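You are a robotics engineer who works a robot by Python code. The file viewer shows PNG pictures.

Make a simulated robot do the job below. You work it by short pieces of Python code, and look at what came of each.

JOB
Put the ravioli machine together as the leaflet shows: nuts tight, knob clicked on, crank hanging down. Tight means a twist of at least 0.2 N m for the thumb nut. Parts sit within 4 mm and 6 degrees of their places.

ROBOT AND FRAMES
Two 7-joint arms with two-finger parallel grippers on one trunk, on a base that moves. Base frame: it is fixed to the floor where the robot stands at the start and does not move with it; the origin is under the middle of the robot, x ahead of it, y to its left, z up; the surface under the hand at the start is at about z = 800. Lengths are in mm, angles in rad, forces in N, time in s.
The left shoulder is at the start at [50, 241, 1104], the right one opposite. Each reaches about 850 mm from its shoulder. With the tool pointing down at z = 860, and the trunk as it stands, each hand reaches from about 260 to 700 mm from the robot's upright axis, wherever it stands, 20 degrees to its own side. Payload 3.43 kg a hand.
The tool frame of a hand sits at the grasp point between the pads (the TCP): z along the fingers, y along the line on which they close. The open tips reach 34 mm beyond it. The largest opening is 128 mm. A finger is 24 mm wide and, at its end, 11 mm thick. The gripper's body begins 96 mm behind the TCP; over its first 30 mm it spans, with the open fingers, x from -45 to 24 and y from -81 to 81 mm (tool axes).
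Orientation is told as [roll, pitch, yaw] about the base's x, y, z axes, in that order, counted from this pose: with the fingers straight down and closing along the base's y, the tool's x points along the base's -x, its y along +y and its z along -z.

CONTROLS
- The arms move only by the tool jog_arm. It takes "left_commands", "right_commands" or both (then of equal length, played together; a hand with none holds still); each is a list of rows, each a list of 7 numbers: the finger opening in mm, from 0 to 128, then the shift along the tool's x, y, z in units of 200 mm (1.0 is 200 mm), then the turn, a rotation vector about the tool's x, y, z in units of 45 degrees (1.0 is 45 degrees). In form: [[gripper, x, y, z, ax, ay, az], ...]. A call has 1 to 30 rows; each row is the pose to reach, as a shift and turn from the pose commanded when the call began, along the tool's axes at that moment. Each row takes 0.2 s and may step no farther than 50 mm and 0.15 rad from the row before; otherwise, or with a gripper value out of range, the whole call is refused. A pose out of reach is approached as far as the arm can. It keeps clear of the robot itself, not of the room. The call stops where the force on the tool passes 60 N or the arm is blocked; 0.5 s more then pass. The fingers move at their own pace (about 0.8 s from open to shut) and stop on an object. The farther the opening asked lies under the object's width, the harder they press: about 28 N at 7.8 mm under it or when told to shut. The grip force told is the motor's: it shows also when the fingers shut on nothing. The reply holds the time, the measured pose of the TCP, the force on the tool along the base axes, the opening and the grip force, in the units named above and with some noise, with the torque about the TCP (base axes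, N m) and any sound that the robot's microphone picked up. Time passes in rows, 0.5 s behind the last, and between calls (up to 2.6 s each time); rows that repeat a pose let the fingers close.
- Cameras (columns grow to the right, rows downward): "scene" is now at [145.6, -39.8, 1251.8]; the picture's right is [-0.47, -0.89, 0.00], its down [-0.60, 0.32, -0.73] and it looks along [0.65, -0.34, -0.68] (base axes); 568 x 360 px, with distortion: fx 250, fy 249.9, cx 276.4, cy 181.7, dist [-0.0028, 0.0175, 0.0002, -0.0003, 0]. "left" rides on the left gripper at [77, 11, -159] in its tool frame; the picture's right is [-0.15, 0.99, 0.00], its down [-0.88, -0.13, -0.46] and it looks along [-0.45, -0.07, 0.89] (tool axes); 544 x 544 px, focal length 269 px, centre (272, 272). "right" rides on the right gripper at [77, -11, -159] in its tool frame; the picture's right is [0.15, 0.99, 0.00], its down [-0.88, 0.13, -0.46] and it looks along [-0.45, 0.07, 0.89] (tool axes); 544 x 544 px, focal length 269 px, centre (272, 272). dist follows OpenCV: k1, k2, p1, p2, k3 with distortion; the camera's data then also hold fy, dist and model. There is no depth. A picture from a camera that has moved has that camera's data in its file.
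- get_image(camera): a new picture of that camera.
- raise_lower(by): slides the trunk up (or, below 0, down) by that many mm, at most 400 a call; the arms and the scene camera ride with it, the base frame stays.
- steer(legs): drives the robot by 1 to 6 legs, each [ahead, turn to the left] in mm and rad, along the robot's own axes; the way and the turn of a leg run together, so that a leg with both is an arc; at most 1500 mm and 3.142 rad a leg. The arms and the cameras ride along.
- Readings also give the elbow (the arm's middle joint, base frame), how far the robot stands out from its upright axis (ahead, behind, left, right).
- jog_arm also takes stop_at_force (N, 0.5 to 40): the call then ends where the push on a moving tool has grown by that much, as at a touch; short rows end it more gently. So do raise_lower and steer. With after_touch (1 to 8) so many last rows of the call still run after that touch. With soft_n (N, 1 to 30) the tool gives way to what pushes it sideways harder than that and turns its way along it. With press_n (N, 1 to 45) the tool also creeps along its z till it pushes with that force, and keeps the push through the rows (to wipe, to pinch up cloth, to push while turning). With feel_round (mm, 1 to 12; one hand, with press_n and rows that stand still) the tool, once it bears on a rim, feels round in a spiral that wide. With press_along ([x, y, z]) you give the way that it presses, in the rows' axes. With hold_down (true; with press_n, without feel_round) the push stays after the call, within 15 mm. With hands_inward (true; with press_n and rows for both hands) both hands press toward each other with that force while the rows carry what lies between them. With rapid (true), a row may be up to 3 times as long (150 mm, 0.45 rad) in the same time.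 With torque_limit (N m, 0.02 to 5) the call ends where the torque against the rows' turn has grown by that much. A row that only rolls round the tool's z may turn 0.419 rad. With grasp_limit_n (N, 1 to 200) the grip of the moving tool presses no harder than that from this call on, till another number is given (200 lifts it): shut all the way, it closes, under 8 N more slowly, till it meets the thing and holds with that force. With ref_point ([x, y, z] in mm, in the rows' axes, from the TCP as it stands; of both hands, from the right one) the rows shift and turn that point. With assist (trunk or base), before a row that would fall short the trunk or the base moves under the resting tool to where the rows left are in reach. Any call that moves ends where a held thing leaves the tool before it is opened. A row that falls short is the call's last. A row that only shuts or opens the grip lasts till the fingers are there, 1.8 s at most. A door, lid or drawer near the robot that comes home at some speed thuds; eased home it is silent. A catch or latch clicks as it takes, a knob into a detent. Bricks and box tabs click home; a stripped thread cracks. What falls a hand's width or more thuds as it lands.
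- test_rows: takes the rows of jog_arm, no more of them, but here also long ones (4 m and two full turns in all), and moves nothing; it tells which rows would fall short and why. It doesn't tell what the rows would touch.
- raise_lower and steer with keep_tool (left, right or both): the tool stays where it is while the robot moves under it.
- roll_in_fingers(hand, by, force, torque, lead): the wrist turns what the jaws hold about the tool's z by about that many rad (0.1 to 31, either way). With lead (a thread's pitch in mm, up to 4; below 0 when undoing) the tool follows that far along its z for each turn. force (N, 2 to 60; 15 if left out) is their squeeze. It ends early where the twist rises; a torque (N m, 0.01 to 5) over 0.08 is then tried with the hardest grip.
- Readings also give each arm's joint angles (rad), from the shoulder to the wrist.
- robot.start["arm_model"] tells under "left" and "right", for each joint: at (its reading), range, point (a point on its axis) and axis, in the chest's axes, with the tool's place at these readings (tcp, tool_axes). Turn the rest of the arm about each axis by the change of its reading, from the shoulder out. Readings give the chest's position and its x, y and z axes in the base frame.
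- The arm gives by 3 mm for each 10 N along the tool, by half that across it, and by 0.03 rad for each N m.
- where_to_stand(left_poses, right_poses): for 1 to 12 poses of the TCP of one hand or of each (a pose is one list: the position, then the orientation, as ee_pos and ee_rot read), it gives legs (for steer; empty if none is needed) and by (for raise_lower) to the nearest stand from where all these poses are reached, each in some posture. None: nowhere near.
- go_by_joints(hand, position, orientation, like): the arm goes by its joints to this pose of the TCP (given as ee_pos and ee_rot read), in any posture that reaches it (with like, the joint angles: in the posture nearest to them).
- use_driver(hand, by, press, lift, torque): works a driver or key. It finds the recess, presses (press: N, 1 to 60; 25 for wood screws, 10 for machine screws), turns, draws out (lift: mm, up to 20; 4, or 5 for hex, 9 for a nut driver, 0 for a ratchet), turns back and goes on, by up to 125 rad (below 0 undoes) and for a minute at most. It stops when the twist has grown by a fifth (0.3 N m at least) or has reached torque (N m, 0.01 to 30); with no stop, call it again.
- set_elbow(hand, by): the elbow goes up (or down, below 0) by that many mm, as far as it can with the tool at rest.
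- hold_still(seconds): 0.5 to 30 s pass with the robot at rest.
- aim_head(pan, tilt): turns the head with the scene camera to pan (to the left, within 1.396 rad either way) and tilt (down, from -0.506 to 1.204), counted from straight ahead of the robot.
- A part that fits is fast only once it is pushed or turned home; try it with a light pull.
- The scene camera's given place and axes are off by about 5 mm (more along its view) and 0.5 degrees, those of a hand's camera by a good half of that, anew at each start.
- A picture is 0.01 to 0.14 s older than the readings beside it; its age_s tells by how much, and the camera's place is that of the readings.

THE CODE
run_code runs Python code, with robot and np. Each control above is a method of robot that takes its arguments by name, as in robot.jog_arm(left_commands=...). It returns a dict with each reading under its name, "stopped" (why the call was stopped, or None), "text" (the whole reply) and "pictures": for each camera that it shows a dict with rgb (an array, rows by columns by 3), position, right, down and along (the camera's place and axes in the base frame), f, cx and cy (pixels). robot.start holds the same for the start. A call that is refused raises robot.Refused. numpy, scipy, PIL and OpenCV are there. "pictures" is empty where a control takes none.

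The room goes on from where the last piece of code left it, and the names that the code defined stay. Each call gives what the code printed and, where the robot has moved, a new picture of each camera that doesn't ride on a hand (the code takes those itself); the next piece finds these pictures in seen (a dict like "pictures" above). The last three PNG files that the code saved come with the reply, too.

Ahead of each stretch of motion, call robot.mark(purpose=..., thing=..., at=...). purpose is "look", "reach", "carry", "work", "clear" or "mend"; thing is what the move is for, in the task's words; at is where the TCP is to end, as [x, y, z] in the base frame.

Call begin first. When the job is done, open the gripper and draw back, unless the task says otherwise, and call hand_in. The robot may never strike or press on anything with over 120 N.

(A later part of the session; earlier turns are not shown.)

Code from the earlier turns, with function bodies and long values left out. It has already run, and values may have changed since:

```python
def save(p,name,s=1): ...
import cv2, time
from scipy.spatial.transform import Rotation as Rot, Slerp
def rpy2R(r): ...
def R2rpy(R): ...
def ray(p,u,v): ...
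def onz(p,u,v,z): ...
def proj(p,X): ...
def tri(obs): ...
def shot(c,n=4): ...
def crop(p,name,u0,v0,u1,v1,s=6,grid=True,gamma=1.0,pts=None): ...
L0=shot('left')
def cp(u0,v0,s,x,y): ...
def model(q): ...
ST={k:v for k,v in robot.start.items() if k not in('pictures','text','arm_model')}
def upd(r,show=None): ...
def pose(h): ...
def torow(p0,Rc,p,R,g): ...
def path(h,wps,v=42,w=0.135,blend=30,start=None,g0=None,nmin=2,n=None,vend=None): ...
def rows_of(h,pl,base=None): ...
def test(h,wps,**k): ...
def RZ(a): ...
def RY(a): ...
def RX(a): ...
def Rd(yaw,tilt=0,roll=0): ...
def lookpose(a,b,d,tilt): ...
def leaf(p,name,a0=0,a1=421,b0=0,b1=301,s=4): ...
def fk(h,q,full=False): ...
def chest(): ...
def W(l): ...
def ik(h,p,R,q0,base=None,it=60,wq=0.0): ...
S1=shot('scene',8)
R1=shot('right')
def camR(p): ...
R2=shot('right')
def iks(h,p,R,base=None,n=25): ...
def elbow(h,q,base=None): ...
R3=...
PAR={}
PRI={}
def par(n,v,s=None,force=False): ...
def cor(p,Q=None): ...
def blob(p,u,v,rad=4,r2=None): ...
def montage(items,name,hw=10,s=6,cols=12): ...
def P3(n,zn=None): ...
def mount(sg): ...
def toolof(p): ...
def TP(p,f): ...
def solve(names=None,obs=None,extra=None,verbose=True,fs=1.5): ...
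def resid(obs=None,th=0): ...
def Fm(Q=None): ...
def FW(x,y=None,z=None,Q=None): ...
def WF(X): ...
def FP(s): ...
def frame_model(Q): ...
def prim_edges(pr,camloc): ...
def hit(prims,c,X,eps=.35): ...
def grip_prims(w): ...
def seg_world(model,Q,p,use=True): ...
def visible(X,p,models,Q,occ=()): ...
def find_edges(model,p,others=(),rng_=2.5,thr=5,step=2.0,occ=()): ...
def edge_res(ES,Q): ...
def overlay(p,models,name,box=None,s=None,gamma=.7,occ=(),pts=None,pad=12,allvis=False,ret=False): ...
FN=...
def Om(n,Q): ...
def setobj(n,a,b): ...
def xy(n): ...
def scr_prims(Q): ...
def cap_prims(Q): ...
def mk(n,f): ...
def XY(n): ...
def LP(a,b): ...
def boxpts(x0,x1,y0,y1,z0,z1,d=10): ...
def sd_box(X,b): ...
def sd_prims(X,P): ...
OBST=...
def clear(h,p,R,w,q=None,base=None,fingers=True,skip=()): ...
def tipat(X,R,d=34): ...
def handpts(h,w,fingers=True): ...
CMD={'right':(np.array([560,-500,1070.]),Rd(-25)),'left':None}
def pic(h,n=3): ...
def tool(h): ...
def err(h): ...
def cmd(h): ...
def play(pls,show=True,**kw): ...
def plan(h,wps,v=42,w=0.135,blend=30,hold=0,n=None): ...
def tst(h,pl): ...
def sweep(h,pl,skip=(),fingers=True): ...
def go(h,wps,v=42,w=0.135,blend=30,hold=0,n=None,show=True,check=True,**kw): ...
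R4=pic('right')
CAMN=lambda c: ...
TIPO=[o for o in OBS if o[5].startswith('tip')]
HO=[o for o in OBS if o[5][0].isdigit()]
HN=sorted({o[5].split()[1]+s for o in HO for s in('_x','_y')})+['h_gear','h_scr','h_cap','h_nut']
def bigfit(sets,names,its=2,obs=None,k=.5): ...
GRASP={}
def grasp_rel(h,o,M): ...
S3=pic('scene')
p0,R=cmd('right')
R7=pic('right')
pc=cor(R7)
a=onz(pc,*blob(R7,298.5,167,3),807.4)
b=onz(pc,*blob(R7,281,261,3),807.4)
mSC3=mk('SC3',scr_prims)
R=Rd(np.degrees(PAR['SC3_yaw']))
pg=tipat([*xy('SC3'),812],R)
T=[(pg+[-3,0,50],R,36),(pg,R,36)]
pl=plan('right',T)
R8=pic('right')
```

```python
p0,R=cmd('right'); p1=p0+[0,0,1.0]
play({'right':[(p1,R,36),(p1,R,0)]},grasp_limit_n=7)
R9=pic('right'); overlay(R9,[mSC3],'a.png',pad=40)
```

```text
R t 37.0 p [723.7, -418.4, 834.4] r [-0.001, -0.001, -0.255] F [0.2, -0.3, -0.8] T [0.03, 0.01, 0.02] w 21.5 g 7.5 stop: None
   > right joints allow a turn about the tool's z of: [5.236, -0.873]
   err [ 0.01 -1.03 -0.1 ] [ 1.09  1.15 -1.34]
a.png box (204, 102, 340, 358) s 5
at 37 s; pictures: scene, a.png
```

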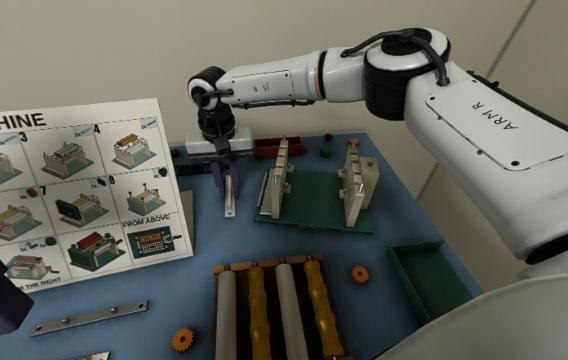

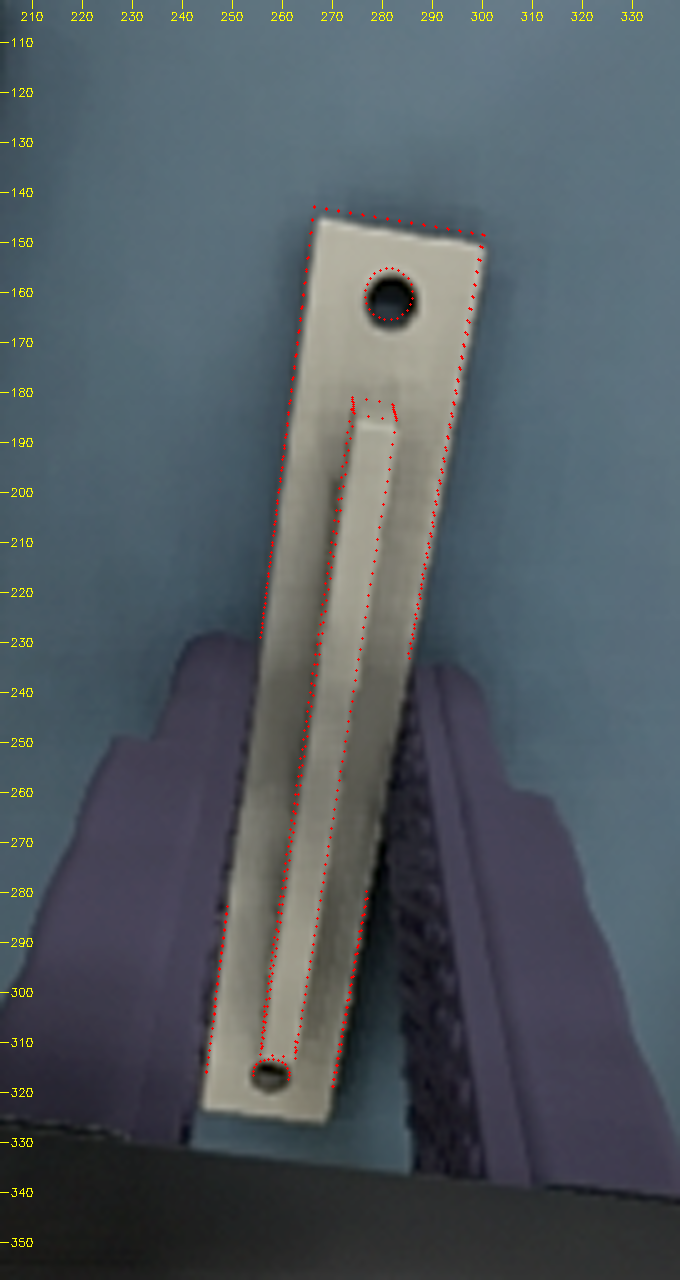

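```python
dz=PAR['tz']-800
for n in ['hw','hb','hh','hl','hg','sT','rH','cT','h_gear','h_scr','h_cap','h_nut']: PAR[n]+=dz; PRI[n]=(PAR[n],3)
PAR['tz']=800.; par('hb0',4,3); par('sB',3,3)
_fm=frame_model
def frame_model(Q):
    g=type('o',(),Q); P=[('b',g.xb0,g.xb1,-g.yb,g.yb,g.hb0,g.hb)]
    ys=[-g.yw,-g.y2-g.wn,-g.y2+g.wn,-g.y1-g.wn,-g.y1+g.wn,g.y1-g.wn,g.y1+g.wn,g.y2-g.wn,g.y2+g.wn,g.yw]
    for s in(-1,1):
        a,b=sorted([s*g.xi,s*g.xo]); P.append(('b',a,b,-g.yw,g.yw,g.hb,g.hw-g.dn,'notop'))
        for i in range(0,10,2): P.append(('b',a,b,ys[i],ys[i+1],g.hw-g.dn,g.hw,'nobot'))
        a,b=sorted([s*g.xi,s*g.xl])
        for t in(-1,1):
            P.append(('b',a,b,t*g.yl-g.wl,t*g.yl+g.wl,g.hl-g.tl,g.hl))
            P.append(('c',2,s*g.xp,t*g.yl,2.5,g.hl,g.hl+g.lp,'no'))
            P.append(('c',2,s*(g.xi+g.xo)/2,t*g.ys,2.7,g.hw,g.hw+g.ls,'no'))
    P+=[('b',g.xo,g.xh,-g.yh,g.yh,g.hb,g.hh),('b',g.xg0,-g.xo,-g.yg,g.yg,g.hb,g.hg),('b',g.xr0,g.xr1,-g.yr,g.yr,g.hb,g.hg),('c',2,g.xk,0,3.5,g.hh,g.hh+g.lk,'no')]
    return (*Fm(Q),P)
OBST['frame']=frame_model
def scr_prims(Q):
    g=type('o',(),Q); return [('b',-g.sL,g.sL,-g.sW,g.sW,0,g.sT,'nobot'),('b',-g.rL,g.rL,-g.rW,g.rW,g.sT,g.rH),('c',2,-g.sh,0,g.shr,0,g.sT,'hole'),('c',2,g.sh,0,g.shr,0,g.sT,'hole')]
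mSC1,mSC2,mSC3=mk('SC1',scr_prims),mk('SC2',scr_prims),mk('SC3',scr_prims)
def grip_prims(w): return [('b',-13.5,13.5,w/2-.6,w/2+13,-10,35),('b',-13.5,13.5,-w/2-13,-w/2+.6,-10,35),('b',-14,14,w/2-.6,w/2+20,-96,4),('b',-14,14,-w/2-20,-w/2+.6,-96,4),('b',-45,21.5,-90,90,-130,-95)]
SETS=[(frame_model,[R1,R2,R3,R4,R7,S1]),(mSC2,[R1,R2,R3,R4]),(mSC3,[R7,R8])]
HOr=[o for o in HO if o[0]['cam']!='left']
t0=time.time()
bigfit(SETS,CAMN('right')+CAMN('scene')+[n for n in HN]+['fx','fz','fe','hb0','tl','dn']+FN+XY('SC3')+XY('SC2')+['sL','sW','sT','rL','rW','rH','sh','shr'])
print(time.time()-t0)
overlay(R8,[mSC3],'a.png',pad=20)
```

```text
cost 99.4 n 3969
right_r0=0.0040±0.0007; right_r1=0.0053±0.0005; right_r2=0.0012±0.0007; right_t0=1.9±0.3; right_t1=1.8±0.3; right_t2=-1.7±0.3; scene_r0=0.0014±0.0043; scene_r1=0.0036±0.0041; scene_r2=0.0004±0.0023; scene_t0=4.4±2.4; scene_t1=0.1±2.3; scene_t2=0.3±0.8; c1a_x=522.7±0.4; c1a_y=-212.0±0.4; c1b_x=548.9±0.6; c1b_y=-66.7±0.5; capA_x=925.1±1.1; capA_y=-235.3±0.9; g1_x=535.6±0.8; g1_y=19.3±0.4; g2_x=444.5±0.3; g2_y=-271.2±0.3; g3_x=428.3±0.4; g3_y=-586.7±0.5; n4_x=857.5±1.4; n4_y=-221.0±1.6; s1a_x=464.1±0.3; s1a_y=-156.3±0.4; s1b_x=494.0±0.6; s1b_y=-34.5±0.5; s2a_x=577.3±0.5; s2a_y=-383.9±0.5; s2b_x=699.3±0.4; s2b_y=-416.0±0.5; h_gear=13.1±0.5; h_scr=7.9±0.6; h_cap=10.2±0.7; h_nut=21.3±1.9; fx=11.8±0.2; fz=34.1±0.3; fe=-0.0±0.2; hb0=6.8±1.0; tl=5.0±1.0; dn=9.0±3.0; F_x=636.5±0.3; F_y=-601.3±0.3; F_yaw=-2.0974±0.0009; xi=72.8±0.1; xo=89.0±0.1; yw=82.2±0.2; hw=111.6±0.4; hb=16.9±0.6; xb0=-127.1±0.2; xb1=129.4±0.5; yb=91.7±0.2; xh=122.7±0.4; yh=28.0±0.4; hh=121.4±0.7; y1=19.0±0.3; y2=49.5±0.2; wn=4.4±0.1; xl=53.6±0.3; yl=34.4±0.3; wl=10.3±0.3; hl=65.8±0.5; xg0=-116.9±0.2; yg=77.8±0.3; hg=21.3±0.6; xr0=-126.9±0.2; xr1=-121.9±0.2; yr=60.3±0.9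; SC3_x=725.0±0.3; SC3_y=-418.0±0.2; SC3_yaw=-0.2534±0.0017; SC2_x=639.0±0.2; SC2_y=-399.8±0.2; SC2_yaw=-0.2564±0.0018; sL=71.4±0.2; sW=11.0±0.1; sT=6.9±0.6; rL=49.5±0.4; rW=2.6±0.1; rH=20.3±0.8; sh=62.9±0.2; shr=3.3±0.1
20.025554656982422
a.png box (223, 124, 319, 346) s 6
at 37 s; pictures: a.png
```

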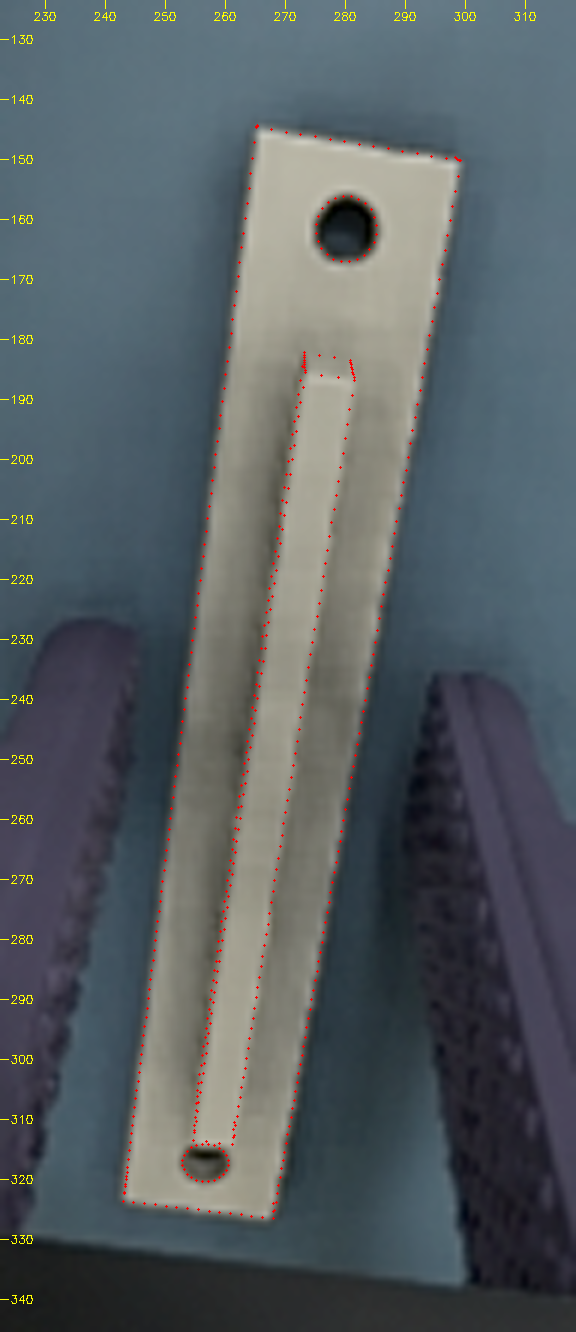

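```python
HN6=['H_x','H_y','H_z','H_r0','H_r1','H_r2']
def relpose(h,Q):
    t,M=GRASP[h]; return t+np.array([Q['H_x'],Q['H_y'],Q['H_z']]), cv2.Rodrigues(np.array([Q['H_r0'],Q['H_r1'],Q['H_r2']]))[0]@M
def held(h,prims,p=None,tp=None):
    o,R=toolof(p) if tp is None else tp
    def m(Q):
        t,M=relpose(h,Q); return o+R@t,R@M,prims(Q)
    return m
def newgrasp(h,o,M,sig=(1.5,.7,1,.02,.03,.01),tp=None):
    p,R=tool(h) if tp is None else tp; GRASP[h]=(R.T@(o-p),R.T@M)
    for n,s in zip(HN6,sig): par(n,0,s,True)
def fithand(h,prims,p,rngs=(2.5,1.5,1.2),others=(),extra_pics=(),names=()):
    m=held(h,prims,p)
    for i,rg in enumerate(rngs):
        ES=[find_edges(m,p,others,rng_=rg)]+[find_edges(m,q,others,rng_=rg,occ=[(*toolof(p),p['w'])]) for q in extra_pics]
        solve(HN6+list(names),obs=[],extra=lambda Q:edge_res(ES,Q),fs=.8,verbose=i==len(rngs)-1)
    return m
def toolfor(h,o,M):
    t,Mr=relpose(h,PAR); R=M@Mr.T; return o-R@t,R
def objpose(h):
    p,R=tool(h); t,M=relpose(h,PAR); return p+R@t,R@M
def inF(o,M): return WF(o),np.degrees(Rot.from_matrix(Fm()[1].T@M).as_rotvec())
def fitframe(ps,others=(),rngs=(1.5,1.2),names=('F_x','F_y','F_yaw'),occ=()):
    for n in names: PRI[n]=(PAR[n],.02 if 'yaw' in n else 3)
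    for i,rg in enumerate(rngs):
        ES=[find_edges(frame_model,p,others,rng_=rg,occ=occ) for p in ps]
        solve(list(names),obs=[],extra=lambda Q:edge_res(ES,Q),fs=.8,verbose=i==len(rngs)-1)
newgrasp('right',*Om('SC3',PAR)); fithand('right',scr_prims,R9); print(relpose('right',PAR))
MF=Fm()[1]
pt,Rt=toolfor('right',FW(0,PAR['yl'],122),MF); p0,R=cmd('right')
T=[(p0+[0,0,60],R,0),(p0+[-5,-30,150],Rd(-25),0),(pt+[0,0,35],Rt,0),(pt,Rt,0)]
pl=plan('right',T,w=.14); print(len(pl),sweep('right',pl),tst('right',pl))
def sweep_obj(h,pl,prims,skip=()):
    t,M=relpose(h,PAR); X=[]
    for pr in prims(PAR):
        if pr[0]=='b': X.append(boxpts(*pr[1:7],d=4))
        elif not(len(pr)>7 and 'hole' in pr[7]):
            _,ax,c1,c2,r,a0,a1=pr[:7]; i,j=[k for k in range(3) if k!=ax]; a,tt=np.meshgrid(np.linspace(a0,a1,max(2,int((a1-a0)/4))),np.linspace(0,2*np.pi,16,endpoint=False))
            Y=np.zeros((a.size,3));Y[:,ax]=a.ravel();Y[:,i]=c1+r*np.cos(tt.ravel());Y[:,j]=c2+r*np.sin(tt.ravel());X.append(Y)
    X=np.concatenate(X)@M.T+t; out={}
    for p,R,g in pl:
        for n,m in OBST.items():
            if n in skip: continue
            o,Mo,P=m(PAR); out[n]=min(out.get(n,1e9),round(float(sd_prims((p+X@R.T-o)@Mo,P).min()),1))
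    return out
print(sweep_obj('right',pl[:-3],scr_prims))
```

```text
cost 20.9 n 435
H_x=-0.4±0.1; H_y=0.1±0.1; H_z=0.3±0.5; H_r0=-0.0070±0.0048; H_r1=-0.0051±0.0062; H_r2=0.0039±0.0009
(array([-0.82,  1.22, 35.7 ]), array([[-1.  , -0.  ,  0.01],
       [-0.  ,  1.  , -0.01],
       [-0.01, -0.01, -1.  ]]))
18 {'leaflet': 17.9, 'lstand': 75.8, 'frame': 42.8, 'wall': 174.8, 'table': 11.2} every row is in reach
{'leaflet': 76.3, 'lstand': 67.4, 'frame': 19.1, 'wall': 180.1, 'table': 9.0}
at 37 s; pictures: scene
```

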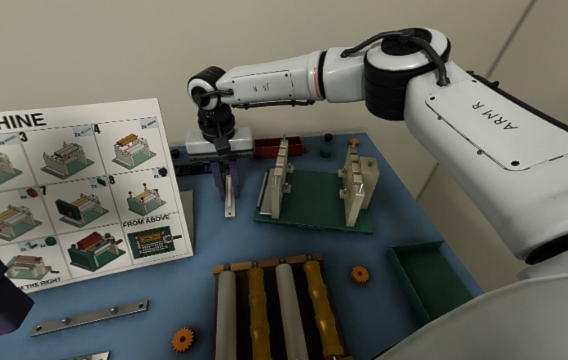

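```python
newgrasp('right',*Om('SC3',PAR),sig=(1.5,1,.5,.004,.003,.01)); fithand('right',scr_prims,R9)
pt,Rt=toolfor('right',FW(0,PAR['yl'],122),MF)
T=[(p0+[0,0,60],R,0),(p0+[-5,-30,150],Rd(-25),0),(pt+[0,0,35],Rt,0),(pt,Rt,0)]
robot.mark(purpose='carry',thing='scraper bar',at=list(pt-[0,0,56]))
go('right',T,w=.14,grasp_limit_n=12)
R10=pic('right'); m=fithand('right',scr_prims,R10); print(inF(*objpose('right')))
overlay(R10,[frame_model,m],'a.png',box=(120,60,420,345))
```

```text
cost 22.0 n 437
H_x=-0.4±0.1; H_y=0.0±0.0; H_z=0.1±0.3; H_r0=-0.0027±0.0031; H_r1=-0.0008±0.0026; H_r2=0.0038±0.0008
R t 41.0 p [667.3, -617.8, 956.6] r [0.0, -0.001, -2.091] F [0.8, 0.0, 0.4] T [0.01, 0.0, 0.02] w 21.2 g 10.8 stop: None
   > right joints allow a turn about the tool's z of: [3.491, -2.618]
   err [ 1.2   0.64 -1.86] [-4.08 -0.07  5.13]
cost 32.9 n 391
H_x=-0.2±0.1; H_y=-0.3±0.1; H_z=-0.2±0.3; H_r0=0.0007±0.0034; H_r1=0.0013±0.0026; H_r2=0.0059±0.0009
(array([ -1.21,  34.79, 120.43]), array([-0.08, -0.08,  0.17]))
a.png box (120, 60, 420, 345) s 4
at 41 s; pictures: scene, a.png
```

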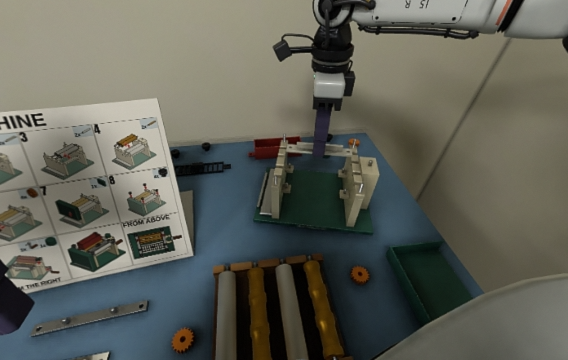

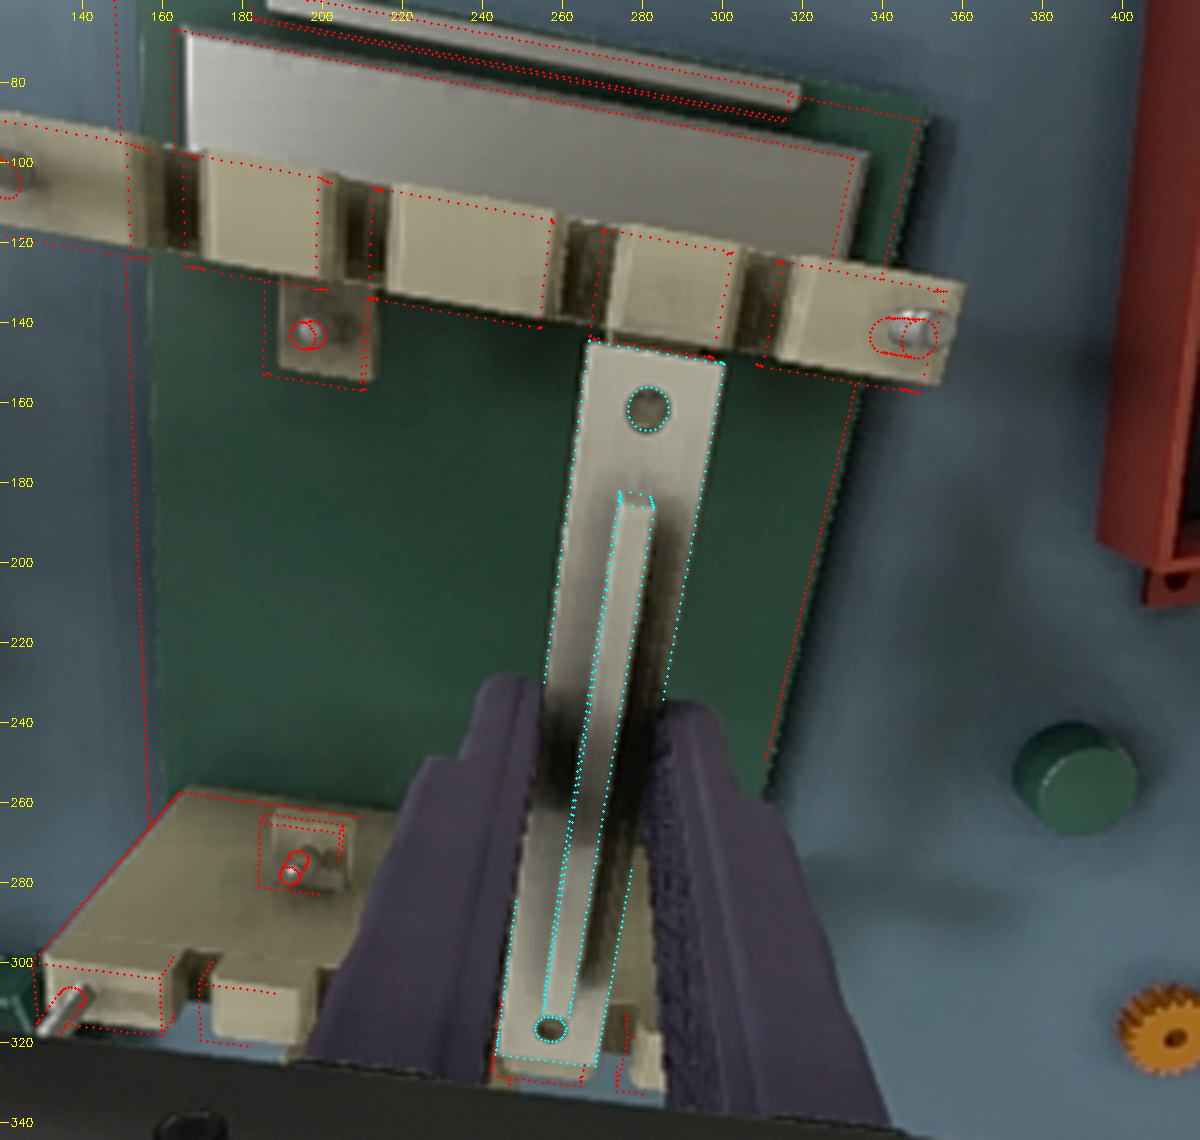

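```python
old={k:PAR[k] for k in('F_x','F_y','F_yaw')}
mh=held('right',scr_prims,R10); o_,M_,P_=mh(PAR); mfix=lambda Q,a=(o_,M_,P_):a
fitframe([R10],[mfix],rngs=(4.5,3,2,1.5)); print({k:PAR[k]-old[k] for k in old})
E10=find_edges(frame_model,R10,[mfix],rng_=1.5); PAR.update(old)
for k in old: PRI[k]=(PAR[k],.05 if 'yaw' in k else 20)
ES0=[find_edges(m,p,rng_=1.2,step=3) for m,ps in SETS for p in ps]
NM=CAMN('right')+CAMN('scene')+HN+['fx','fz','fe','hb0','tl','dn']+FN+XY('SC3')+XY('SC2')+['sL','sW','sT','rL','rW','rH','sh','shr']
solve(NM,obs=TIPO+HO,extra=lambda Q:edge_res(ES0+[E10],Q)*.5,fs=.8)
resid(TIPO)
for e in ES0+[E10]: r_=edge_res([e],PAR)*e['sig']; print(e['p']['name'],len(r_),np.median(np.abs(r_)).round(2),end='; ')
overlay(R10,[frame_model],'a.png',box=(100,60,420,345))
```

```text
cost 104.8 n 886
F_x=639.7±0.0; F_y=-601.2±0.0; F_yaw=-2.0979±0.0005
{'F_x': 3.1517780545643745, 'F_y': 0.09504513839215178, 'F_yaw': -0.0005400273888493956}
cost 145.8 n 4841
right_r0=0.0024±0.0006; right_r1=0.0059±0.0005; right_r2=-0.0020±0.0005; right_t0=1.2±0.2; right_t1=2.5±0.2; right_t2=-1.1±0.3; scene_r0=0.0021±0.0045; scene_r1=0.0032±0.0041; scene_r2=-0.0020±0.0023; scene_t0=4.7±2.4; scene_t1=-0.4±2.5; scene_t2=1.4±0.8; c1a_x=523.1±0.5; c1a_y=-212.5±0.5; c1b_x=549.1±0.6; c1b_y=-66.7±0.5; capA_x=926.6±1.0; capA_y=-234.9±0.8; g1_x=536.5±0.7; g1_y=19.3±0.4; g2_x=445.3±0.3; g2_y=-272.2±0.3; g3_x=429.8±0.3; g3_y=-587.8±0.4; n4_x=858.7±1.3; n4_y=-220.8±1.5; s1a_x=464.6±0.4; s1a_y=-156.9±0.5; s1b_x=494.1±0.6; s1b_y=-34.5±0.5; s2a_x=578.3±0.6; s2a_y=-384.8±0.5; s2b_x=700.9±0.4; s2b_y=-416.6±0.5; h_gear=12.5±0.5; h_scr=7.5±0.7; h_cap=9.5±0.7; h_nut=20.6±1.9; fx=11.4±0.2; fz=33.4±0.4; fe=0.1±0.2; hb0=6.5±0.9; tl=5.8±0.8; dn=8.9±3.0; F_x=638.5±0.1; F_y=-602.3±0.1; F_yaw=-2.0946±0.0006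; xi=72.7±0.1; xo=88.9±0.1; yw=82.3±0.1; hw=111.3±0.4; hb=16.2±0.5; xb0=-126.7±0.2; xb1=129.1±0.5; yb=91.7±0.1; xh=122.6±0.4; yh=28.2±0.4; hh=121.5±0.7; y1=18.9±0.1; y2=49.6±0.1; wn=4.4±0.1; xl=53.6±0.2; yl=34.3±0.2; wl=10.1±0.2; hl=65.9±0.5; xg0=-116.8±0.1; yg=77.8±0.2; hg=20.9±0.5; xr0=-126.8±0.1; xr1=-122.2±0.1; yr=60.0±0.5; SC3_x=726.3±0.2; SC3_y=-418.8±0.1; SC3_yaw=-0.2502±0.0016; SC2_x=640.3±0.2; SC2_y=-400.6±0.1; SC2_yaw=-0.2530±0.0017; sL=71.5±0.2; sW=11.0±0.1; sT=6.5±0.6; rL=49.6±0.4; rW=2.6±0.1; rH=20.1±0.8; sh=63.0±0.2; shr=3.3±0.1
tipR1128-11:[ 0.1 -0.1]; tipR1128-1-1:[-0.  -1.6]; tipR112811:[-1.8 -0.5]; tipR11281-1:[-1.7 -0.9]; tipR340-11:[-0.1 -0.1]; tipR34011:[-1.5 -0.4]; tipL0128-11:[-0.2  0.9]; tipL0128-1-1:[ 0.  -0.2]; tipL012811:[-3.3  0.1]; tipL01281-1:[-3.4 -1.4]
R1 417 0.36; R2 224 0.33; R3 499 0.3; R11 394 0.36; R16 676 0.26; S1 400 0.23; R1 60 0.49; R2 127 0.1; R3 175 0.18; R11 280 0.16; R16 210 0.32; R18 320 0.15; R20 876 0.23; a.png box (100, 60, 420, 345) s 4
at 41 s; pictures: a.png
```

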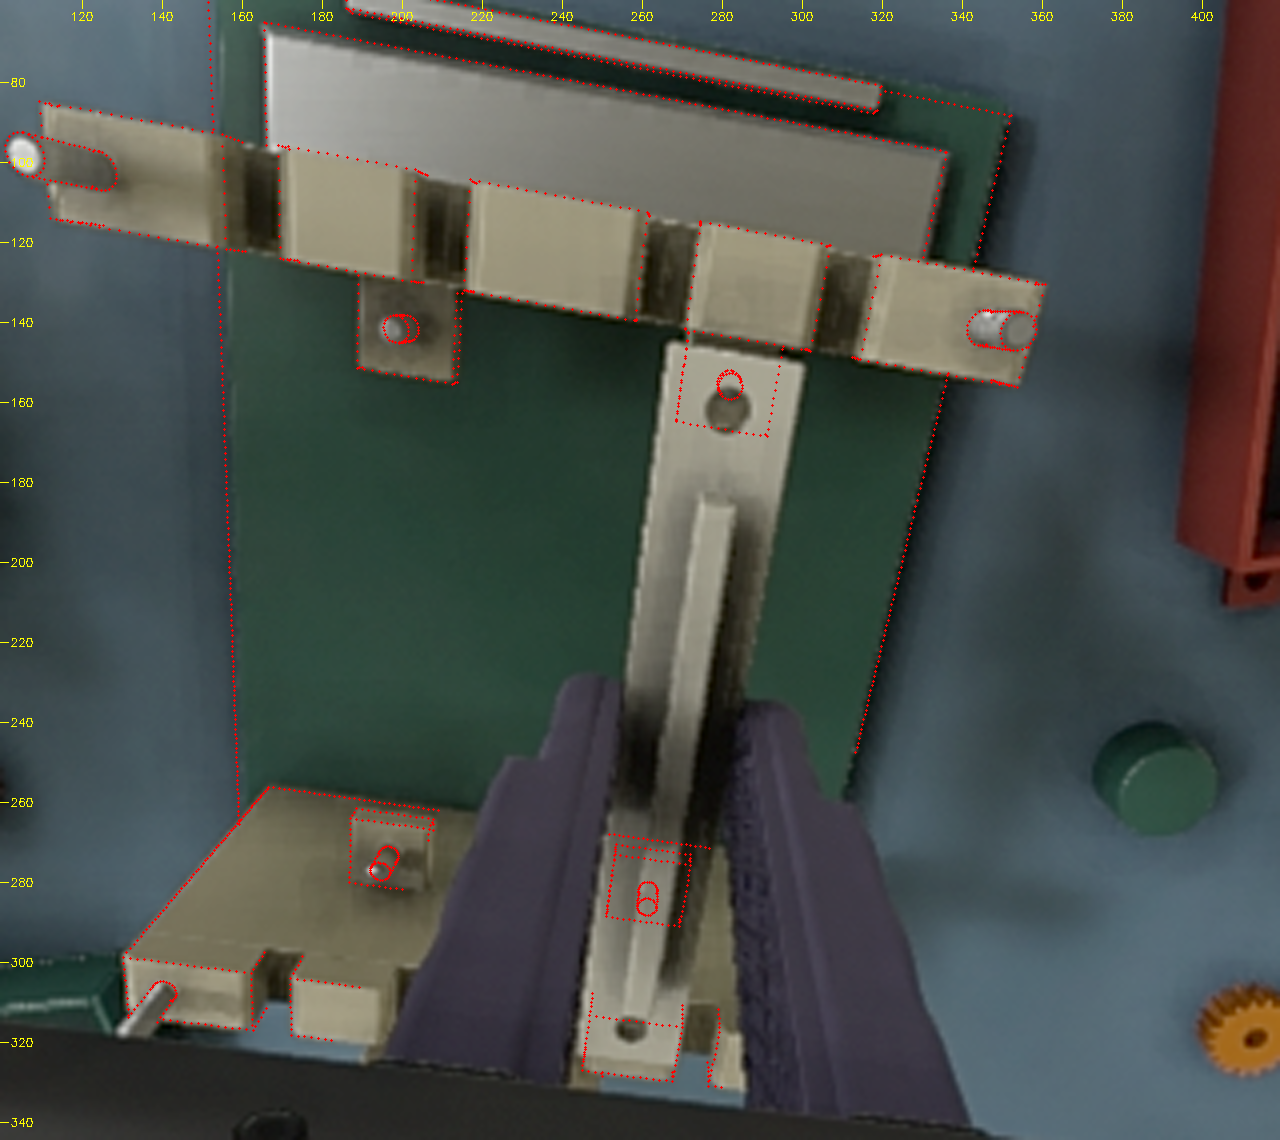

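```python
MT={'right':np.array([77,-11,-159.]),'left':np.array([77,11,-159.])}
par('right_fy',0,.5);par('left_fy',0,.5); PRI['fe']=(.5,.5); PAR['fe']=.6
TIPO=[]
for p,w,sy,sx,u,v in [(R1,128,-1,1,183.7,218.8),(R1,128,-1,-1,183.7,248.7),(R1,128,1,1,353.8,243.8),(R1,128,1,-1,345.7,270.3),(R3,40,-1,1,243.5,227.5),(R3,40,1,1,297.5,235.5),
   (L0,128,-1,1,180.8,245.8),(L0,128,-1,-1,189.3,272.8),(L0,128,1,1,352.6,221.5),(L0,128,1,-1,353.2,251.3)]:
    TIPO.append((p,TP(p,lambda Q,w=w,sx=sx,sy=sy,c=p['cam']:[sx*Q['fx'],sy*(w/2+Q['fe'])+Q[c+'_fy'],Q['fz']]),u,v,.7,f'tip{p["name"]}{w}{sy}{sx}'))
ES0=[find_edges(m,p,rng_=1.5,step=3) for m,ps in SETS for p in ps]; E10=find_edges(frame_model,R10,[mfix],rng_=1.2,step=3)
solve(NM+CAMN('left')+['right_fy','left_fy'],obs=TIPO+HO,extra=lambda Q:edge_res(ES0+[E10],Q)*.5,fs=1.0); resid(TIPO)
F0={k:PAR[k] for k in('F_x','F_y','F_yaw')}
def freeze(m):
    a=m(PAR); return lambda Q:a
def look_rel(h,prims,others=(),name='a.png',box=(120,60,420,345),fit=True,frame=True,rngs=(1.8,1.2)):
    p=pic(h)
    m=fithand(h,prims,p,rngs=rngs) if fit else held(h,prims,p)
    if frame: fitframe([p],[freeze(m),*others],rngs=rngs)
    o,M,_=m(PAR); print('part in frame',*inF(o,M))
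    if name: overlay(p,[frame_model,m,*others],name,box=box)
    return p
R11=look_rel('right',scr_prims)
```

```text
cost 159.4 n 4797
right_r0=0.0027±0.0006; right_r1=0.0056±0.0005; right_r2=-0.0023±0.0005; right_t0=1.3±0.2; right_t1=2.6±0.3; right_t2=-1.1±0.3; scene_r0=0.0021±0.0043; scene_r1=0.0029±0.0041; scene_r2=-0.0025±0.0023; scene_t0=4.9±2.4; scene_t1=-0.4±2.4; scene_t2=1.9±0.8; c1a_x=523.0±0.4; c1a_y=-213.2±0.5; c1b_x=548.1±0.8; c1b_y=-68.0±0.7; capA_x=925.9±1.0; capA_y=-235.4±0.9; g1_x=536.1±0.8; g1_y=17.7±0.7; g2_x=445.2±0.3; g2_y=-272.8±0.4; g3_x=429.9±0.3; g3_y=-587.8±0.4; n4_x=858.8±1.3; n4_y=-220.8±1.5; s1a_x=464.3±0.4; s1a_y=-158.1±0.5; s1b_x=492.9±1.1; s1b_y=-36.2±0.8; s2a_x=578.2±0.5; s2a_y=-385.0±0.5; s2b_x=700.9±0.4; s2b_y=-416.8±0.5; h_gear=13.1±0.7; h_scr=7.9±0.7; h_cap=10.0±0.8; h_nut=20.3±1.9; fx=11.6±0.2; fz=33.4±0.4; fe=0.8±0.2; hb0=7.2±0.9; tl=6.1±0.6; dn=9.1±3.0; F_x=638.5±0.1; F_y=-602.2±0.1; F_yaw=-2.0946±0.0007; xi=72.7±0.1; xo=88.9±0.1; yw=82.3±0.1; hw=111.4±0.4; hb=15.8±0.5; xb0=-126.5±0.2; xb1=129.1±0.5; yb=91.6±0.1; xh=122.7±0.3; yh=28.2±0.4; hh=121.5±0.8; y1=19.0±0.2; y2=49.6±0.1; wn=4.4±0.1; xl=53.6±0.2; yl=34.3±0.2; wl=10.0±0.2; hl=66.0±0.5; xg0=-116.8±0.1; yg=77.8±0.2; hg=20.9±0.6; xr0=-126.8±0.2; xr1=-122.2±0.1; yr=59.7±0.5; SC3_x=726.4±0.2; SC3_y=-418.8±0.1; SC3_yaw=-0.2500±0.0016; SC2_x=640.3±0.2; SC2_y=-400.6±0.1; SC2_yaw=-0.2529±0.0017; sL=71.6±0.2; sW=11.0±0.1; sT=6.3±0.6; rL=49.7±0.4; rW=2.6±0.1; rH=19.9±0.8; sh=63.0±0.2; shr=3.3±0.1; left_r0=-0.0092±0.0027; left_r1=0.0050±0.0021; left_r2=0.0014±0.0022; left_t0=3.1±0.8; left_t1=-2.0±0.7; left_t2=0.6±0.9; right_fy=0.2±0.2; left_fy=0.1±0.4
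tipR1128-11:[ 0.1 -0.2]; tipR1128-1-1:[-0.1 -1.1]; tipR112811:[-0.  -0.3]; tipR11281-1:[-0.2 -0.2]; tipR340-11:[-0.3 -0.2]; tipR34011:[ 0.3 -0.2]; tipL0128-11:[0.1 0.2]; tipL0128-1-1:[ 0.4 -0.2]; tipL012811:[-0.2 -0.1]; tipL01281-1:[-0.5 -0.9]
cost 26.0 n 346
H_x=-1.4±0.1; H_y=-1.1±0.1; H_z=-0.4±0.3; H_r0=0.0043±0.0034; H_r1=0.0006±0.0026; H_r2=0.0024±0.0010
cost 68.4 n 899
F_x=638.6±0.0; F_y=-602.3±0.0; F_yaw=-2.0939±0.0004
part in frame [  0.61  32.19 120.41] [-0.28 -0.12  0.18]
a.png box (120, 60, 420, 345) s 4
at 41 s; pictures: a.png
```

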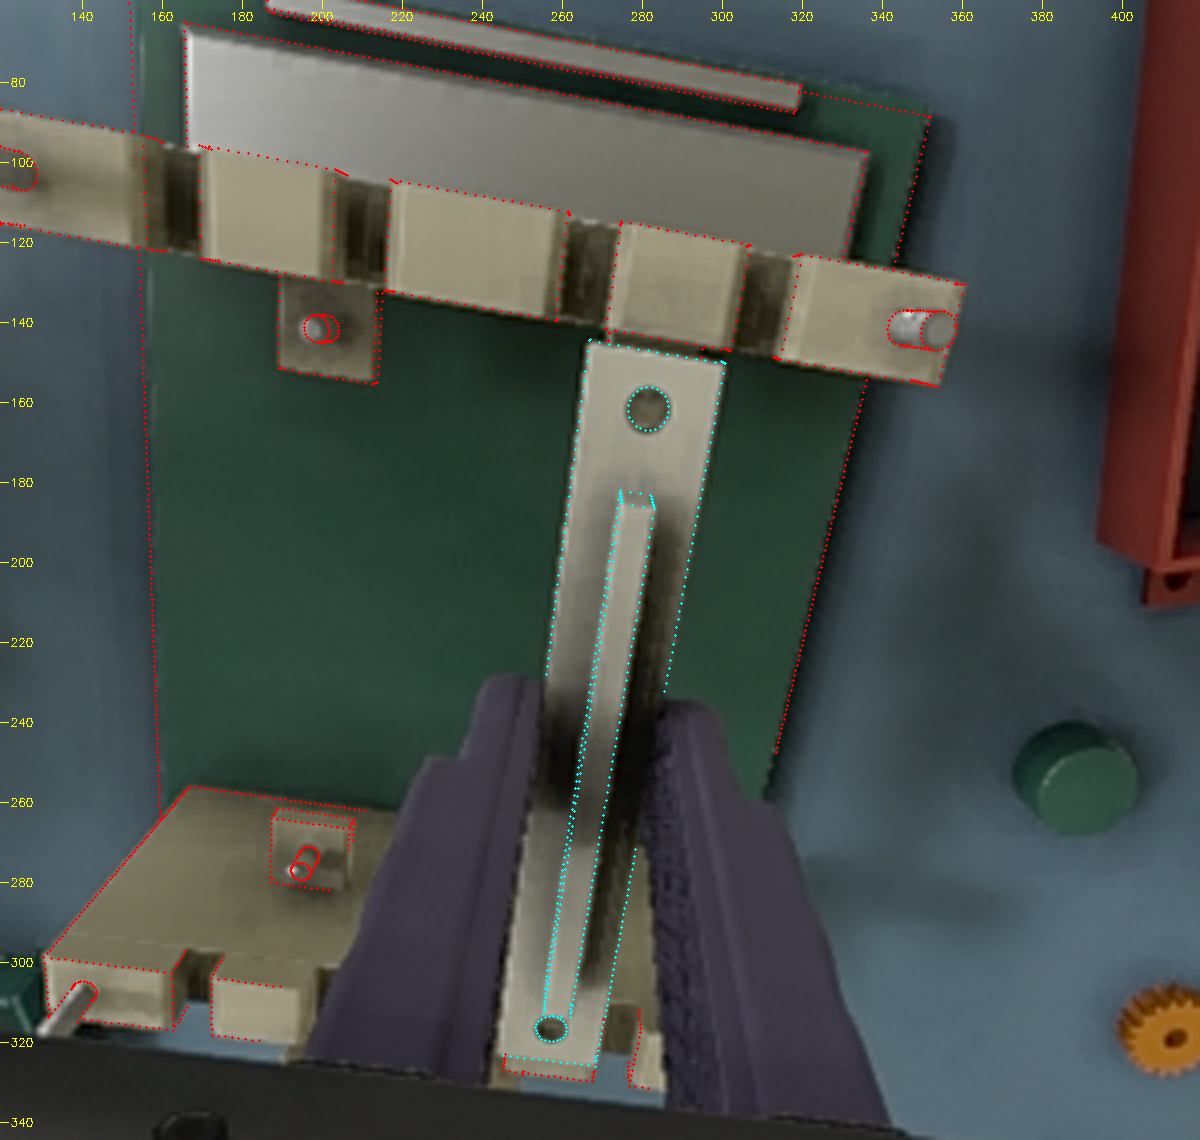

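```python
def aim(h,o,M=None,k=1.0):
    "commanded pose that brings the held part to (o,M), allowing for the present tracking error"
    M=Fm()[1] if M is None else M
    pd,Rdz=toolfor(h,o,M); pa,Ra=tool(h); pc,Rc=cmd(h)
    return pd+k*(pc-pa), Rot.from_rotvec(k*Rot.from_matrix(Rc@Ra.T).as_rotvec()).as_matrix()@Rdz
a1=aim('right',FW(0,PAR['yl'],114),k=.7); a2=aim('right',FW(0,PAR['yl'],80),k=.7)
go('right',[(*a1,0),(*a2,0)],v=5,blend=3,stop_at_force=3)
R12=look_rel('right',scr_prims)
```

```text
R t 43.3 p [668.7, -618.3, 916.5] r [0.004, 0.005, -2.094] F [-0.6, 0.1, -0.9] T [0.05, 0.01, 0.01] w 21.2 g 10.8 stop: None
   > right joints allow a turn about the tool's z of: [3.491, -2.618]
   err [1.86 1.85 1.07] [ 1.69 -2.17  2.35]
cost 33.6 n 366
H_x=-1.8±0.1; H_y=-1.1±0.1; H_z=-0.1±0.3; H_r0=0.0019±0.0034; H_r1=0.0015±0.0027; H_r2=0.0018±0.0010
cost 52.1 n 481
F_x=638.0±0.1; F_y=-602.3±0.1; F_yaw=-2.0977±0.0008
part in frame [-2.09 34.69 82.16] [0.12 0.34 0.18]
a.png box (120, 60, 420, 345) s 4
at 43 s; pictures: scene, a.png
```

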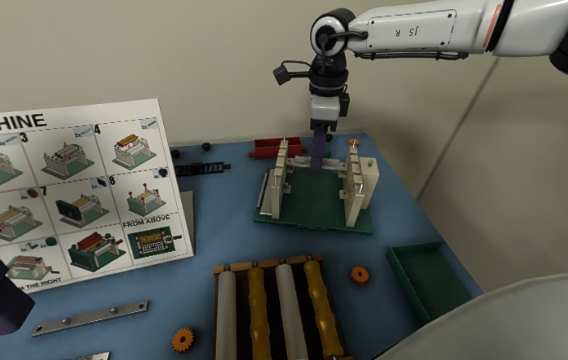

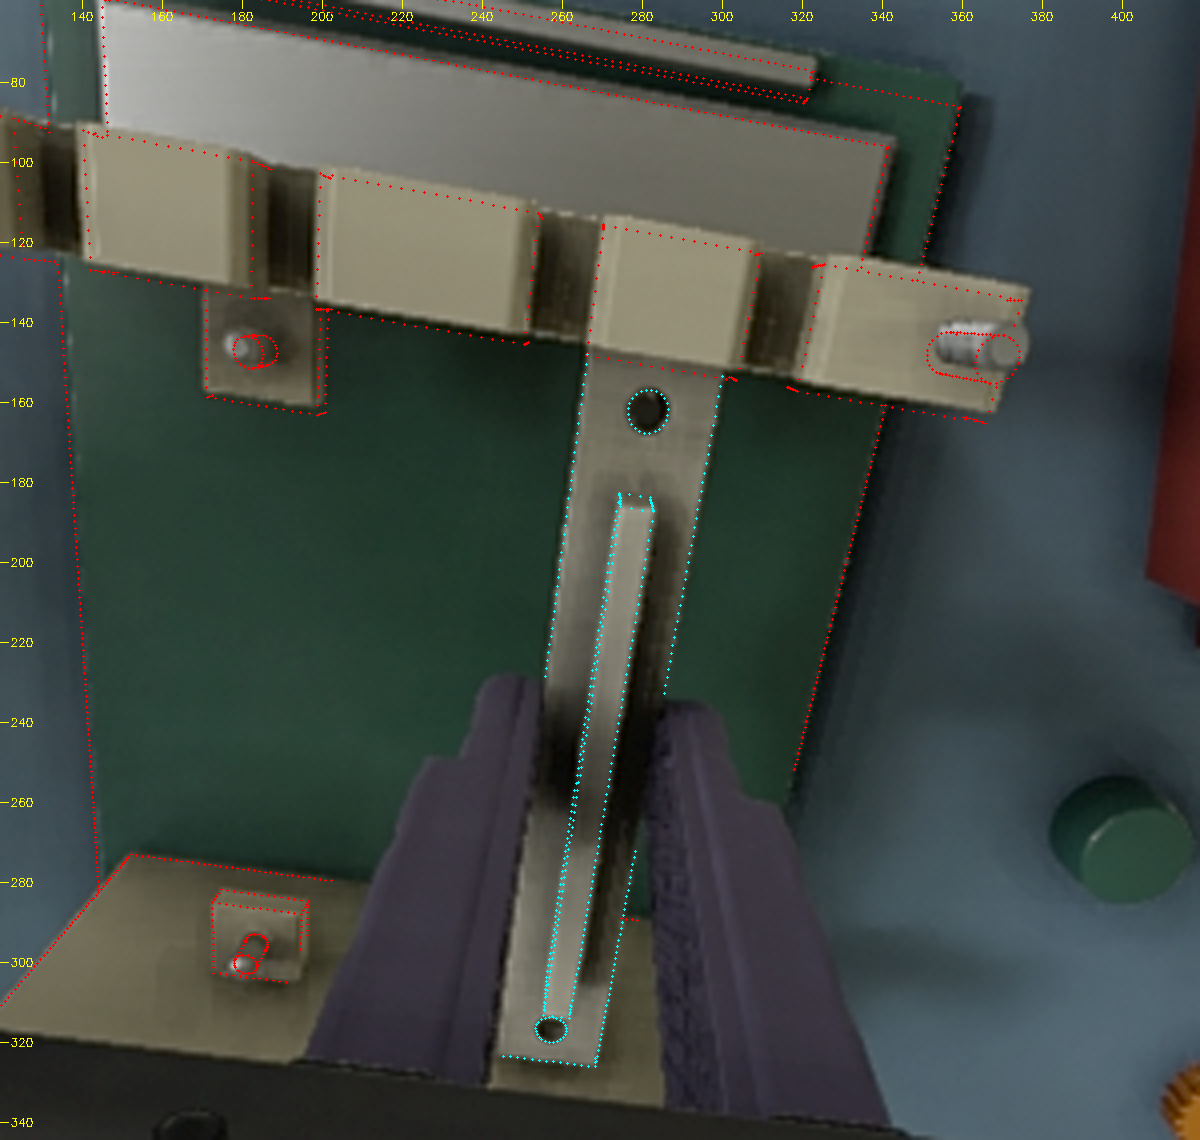

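```python
print('cmd',CMD['right'][0],'cam',tool('right')[0],'read',ST['right_ee_pos'])
for n in('F_z','F_r0','F_r1'): par(n,0,1)
def Fm(Q=None):
    Q=PAR if Q is None else Q; c,s=np.cos(Q['F_yaw']),np.sin(Q['F_yaw'])
    M=np.array([[c,-s,0],[s,c,0],[0,0,1]])@cv2.Rodrigues(np.array([Q['F_r0'],Q['F_r1'],0.]))[0]
    return np.array([Q['F_x'],Q['F_y'],Q['tz']+Q['F_z']+100])-M@[0,0,100],M
F0.update(F_z=0,F_r0=0,F_r1=0)
F6=['F_x','F_y','F_z','F_yaw','F_r0','F_r1']
def resetF(): PAR.update(F0)
def fitframe(ps,others=(),rngs=(4,2.5,1.5,1.2),occ=(),sig=(1.5,1.5,1.5,.004,.003,.003),model=None):
    for n,s in zip(F6,sig): PRI[n]=(F0[n],s)
    for i,rg in enumerate(rngs):
        ES=[find_edges(model or frame_model,p,others,rng_=rg,occ=occ,thr=6) for p in ps]
        solve(F6,obs=[],extra=lambda Q:edge_res(ES,Q)*.6,fs=max(.8,rg*.6),verbose=False)
    print('frame shift',np.array([PAR[n]-F0[n] for n in F6])*[1,1,1,1000,1000,1000],'med res',[(len(e['ii']),np.median(np.abs(edge_res([e],PAR)*e['sig'])).round(2)) for e in ES if e])
def look_rel(h,prims,others=(),name='a.png',box=(120,60,420,345),fit=True,frame=True,rngs=(1.8,1.2),p=None):
    p=p or pic(h); resetF()
    m=fithand(h,prims,p,rngs=rngs) if fit else held(h,prims,p)
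    if frame: fitframe([p],[freeze(m),*others])
    o,M,_=m(PAR); print('part in frame',*inF(o,M))
    if name: overlay(p,[frame_model,m,*others],name,box=box)
    return p
look_rel('right',scr_prims,p=R12)
for p in (R1,R3,R4,R7,R10): resetF(); print(p['name']); fitframe([p],[mfix] if p is R10 else [])
look_rel('right',scr_prims,p=R12,name=None);
```

```text
cmd [ 668.04 -617.92  916.38] cam [ 669.91 -616.07  917.45] read [668.7, -618.3, 916.5]
cost 33.5 n 366
H_x=-1.8±0.1; H_y=-1.1±0.1; H_z=-0.1±0.3; H_r0=0.0021±0.0034; H_r1=0.0015±0.0027; H_r2=0.0019±0.0010
frame shift [ 0.32  0.93  1.38  1.25 -0.83  2.37] med res [(889, np.float64(0.18))]
part in frame [-0.66 34.47 80.81] [ 0.15  0.2  -0.07]
a.png box (120, 60, 420, 345) s 4
R1
frame shift [-0.61  0.7   1.93  0.27  0.55 -1.71] med res [(573, np.float64(0.19))]
R3
frame shift [-0.62 -0.05  0.6  -0.64  2.19 -0.04] med res [(728, np.float64(0.22))]
R11
frame shift [ 0.11 -0.21 -0.54 -2.22 -1.18  0.98] med res [(580, np.float64(0.33))]
R16
frame shift [-0.03 -0.36 -0.52  1.39  1.1   1.11] med res [(1074, np.float64(0.2))]
R20
frame shift [ 0.14 -0.06 -0.19  0.68 -1.4   0.83] med res [(897, np.float64(0.22))]
cost 33.6 n 366
H_x=-1.8±0.1; H_y=-1.1±0.1; H_z=-0.1±0.3; H_r0=0.0019±0.0034; H_r1=0.0015±0.0027; H_r2=0.0018±0.0010
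frame shift [ 0.32  0.93  1.38  1.25 -0.83  2.37] med res [(889, np.float64(0.18))]
part in frame [-0.66 34.47 80.81] [ 0.16  0.2  -0.07]
at 43 s; pictures: a.png
```

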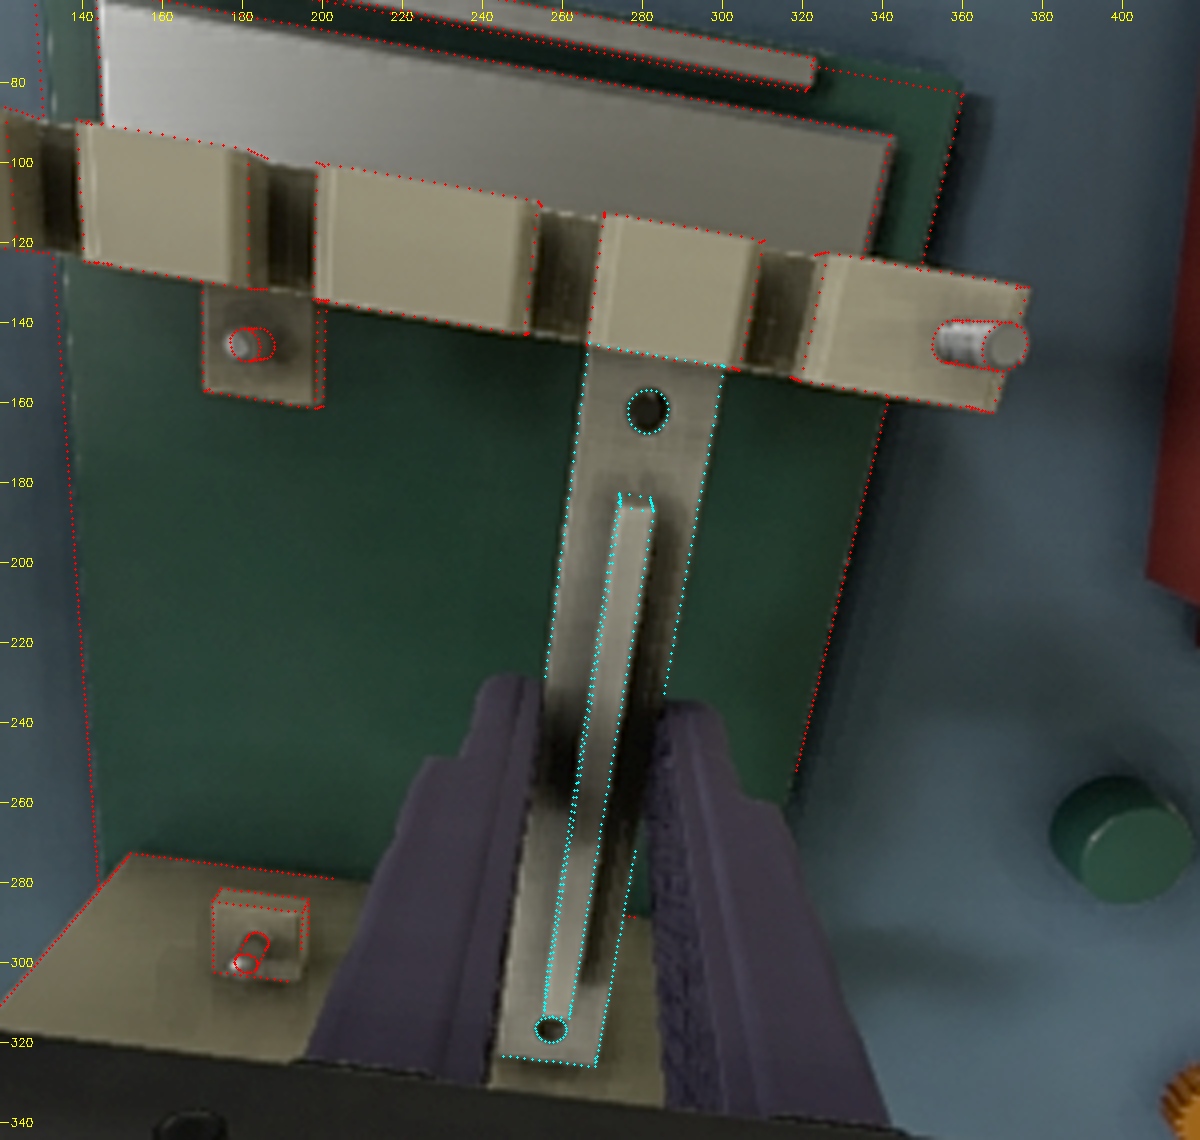

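```python
a1=aim('right',FW(0,PAR['yl'],78.5)); a2=aim('right',FW(0,PAR['yl'],64.5))
go('right',[(*a1,0),(*a2,0)],v=2.5,blend=1,stop_at_force=3)
R13=look_rel('right',scr_prims)
```

```text
R t 45.4 p [666.9, -618.2, 902.5] r [-0.003, -0.001, -2.095] F [0.3, 0.0, 2.1] T [-0.02, 0.02, 0.04] w 21.2 g 10.6 stop: None
   > right joints allow a turn about the tool's z of: [3.491, -2.618]
   err [0.86 0.76 0.37] [4.58 2.96 0.65]
cost 38.7 n 355
H_x=-2.1±0.1; H_y=-1.1±0.1; H_z=0.2±0.3; H_r0=0.0021±0.0035; H_r1=0.0022±0.0027; H_r2=0.0011±0.0011
frame shift [-0.41 -0.55 -0.59  1.13 -2.93  1.41] med res [(950, np.float64(0.2))]
part in frame [ 0.08 33.75 65.59] [-0.23  0.09 -0.05]
a.png box (120, 60, 420, 345) s 4
at 45 s; pictures: scene, a.png
```

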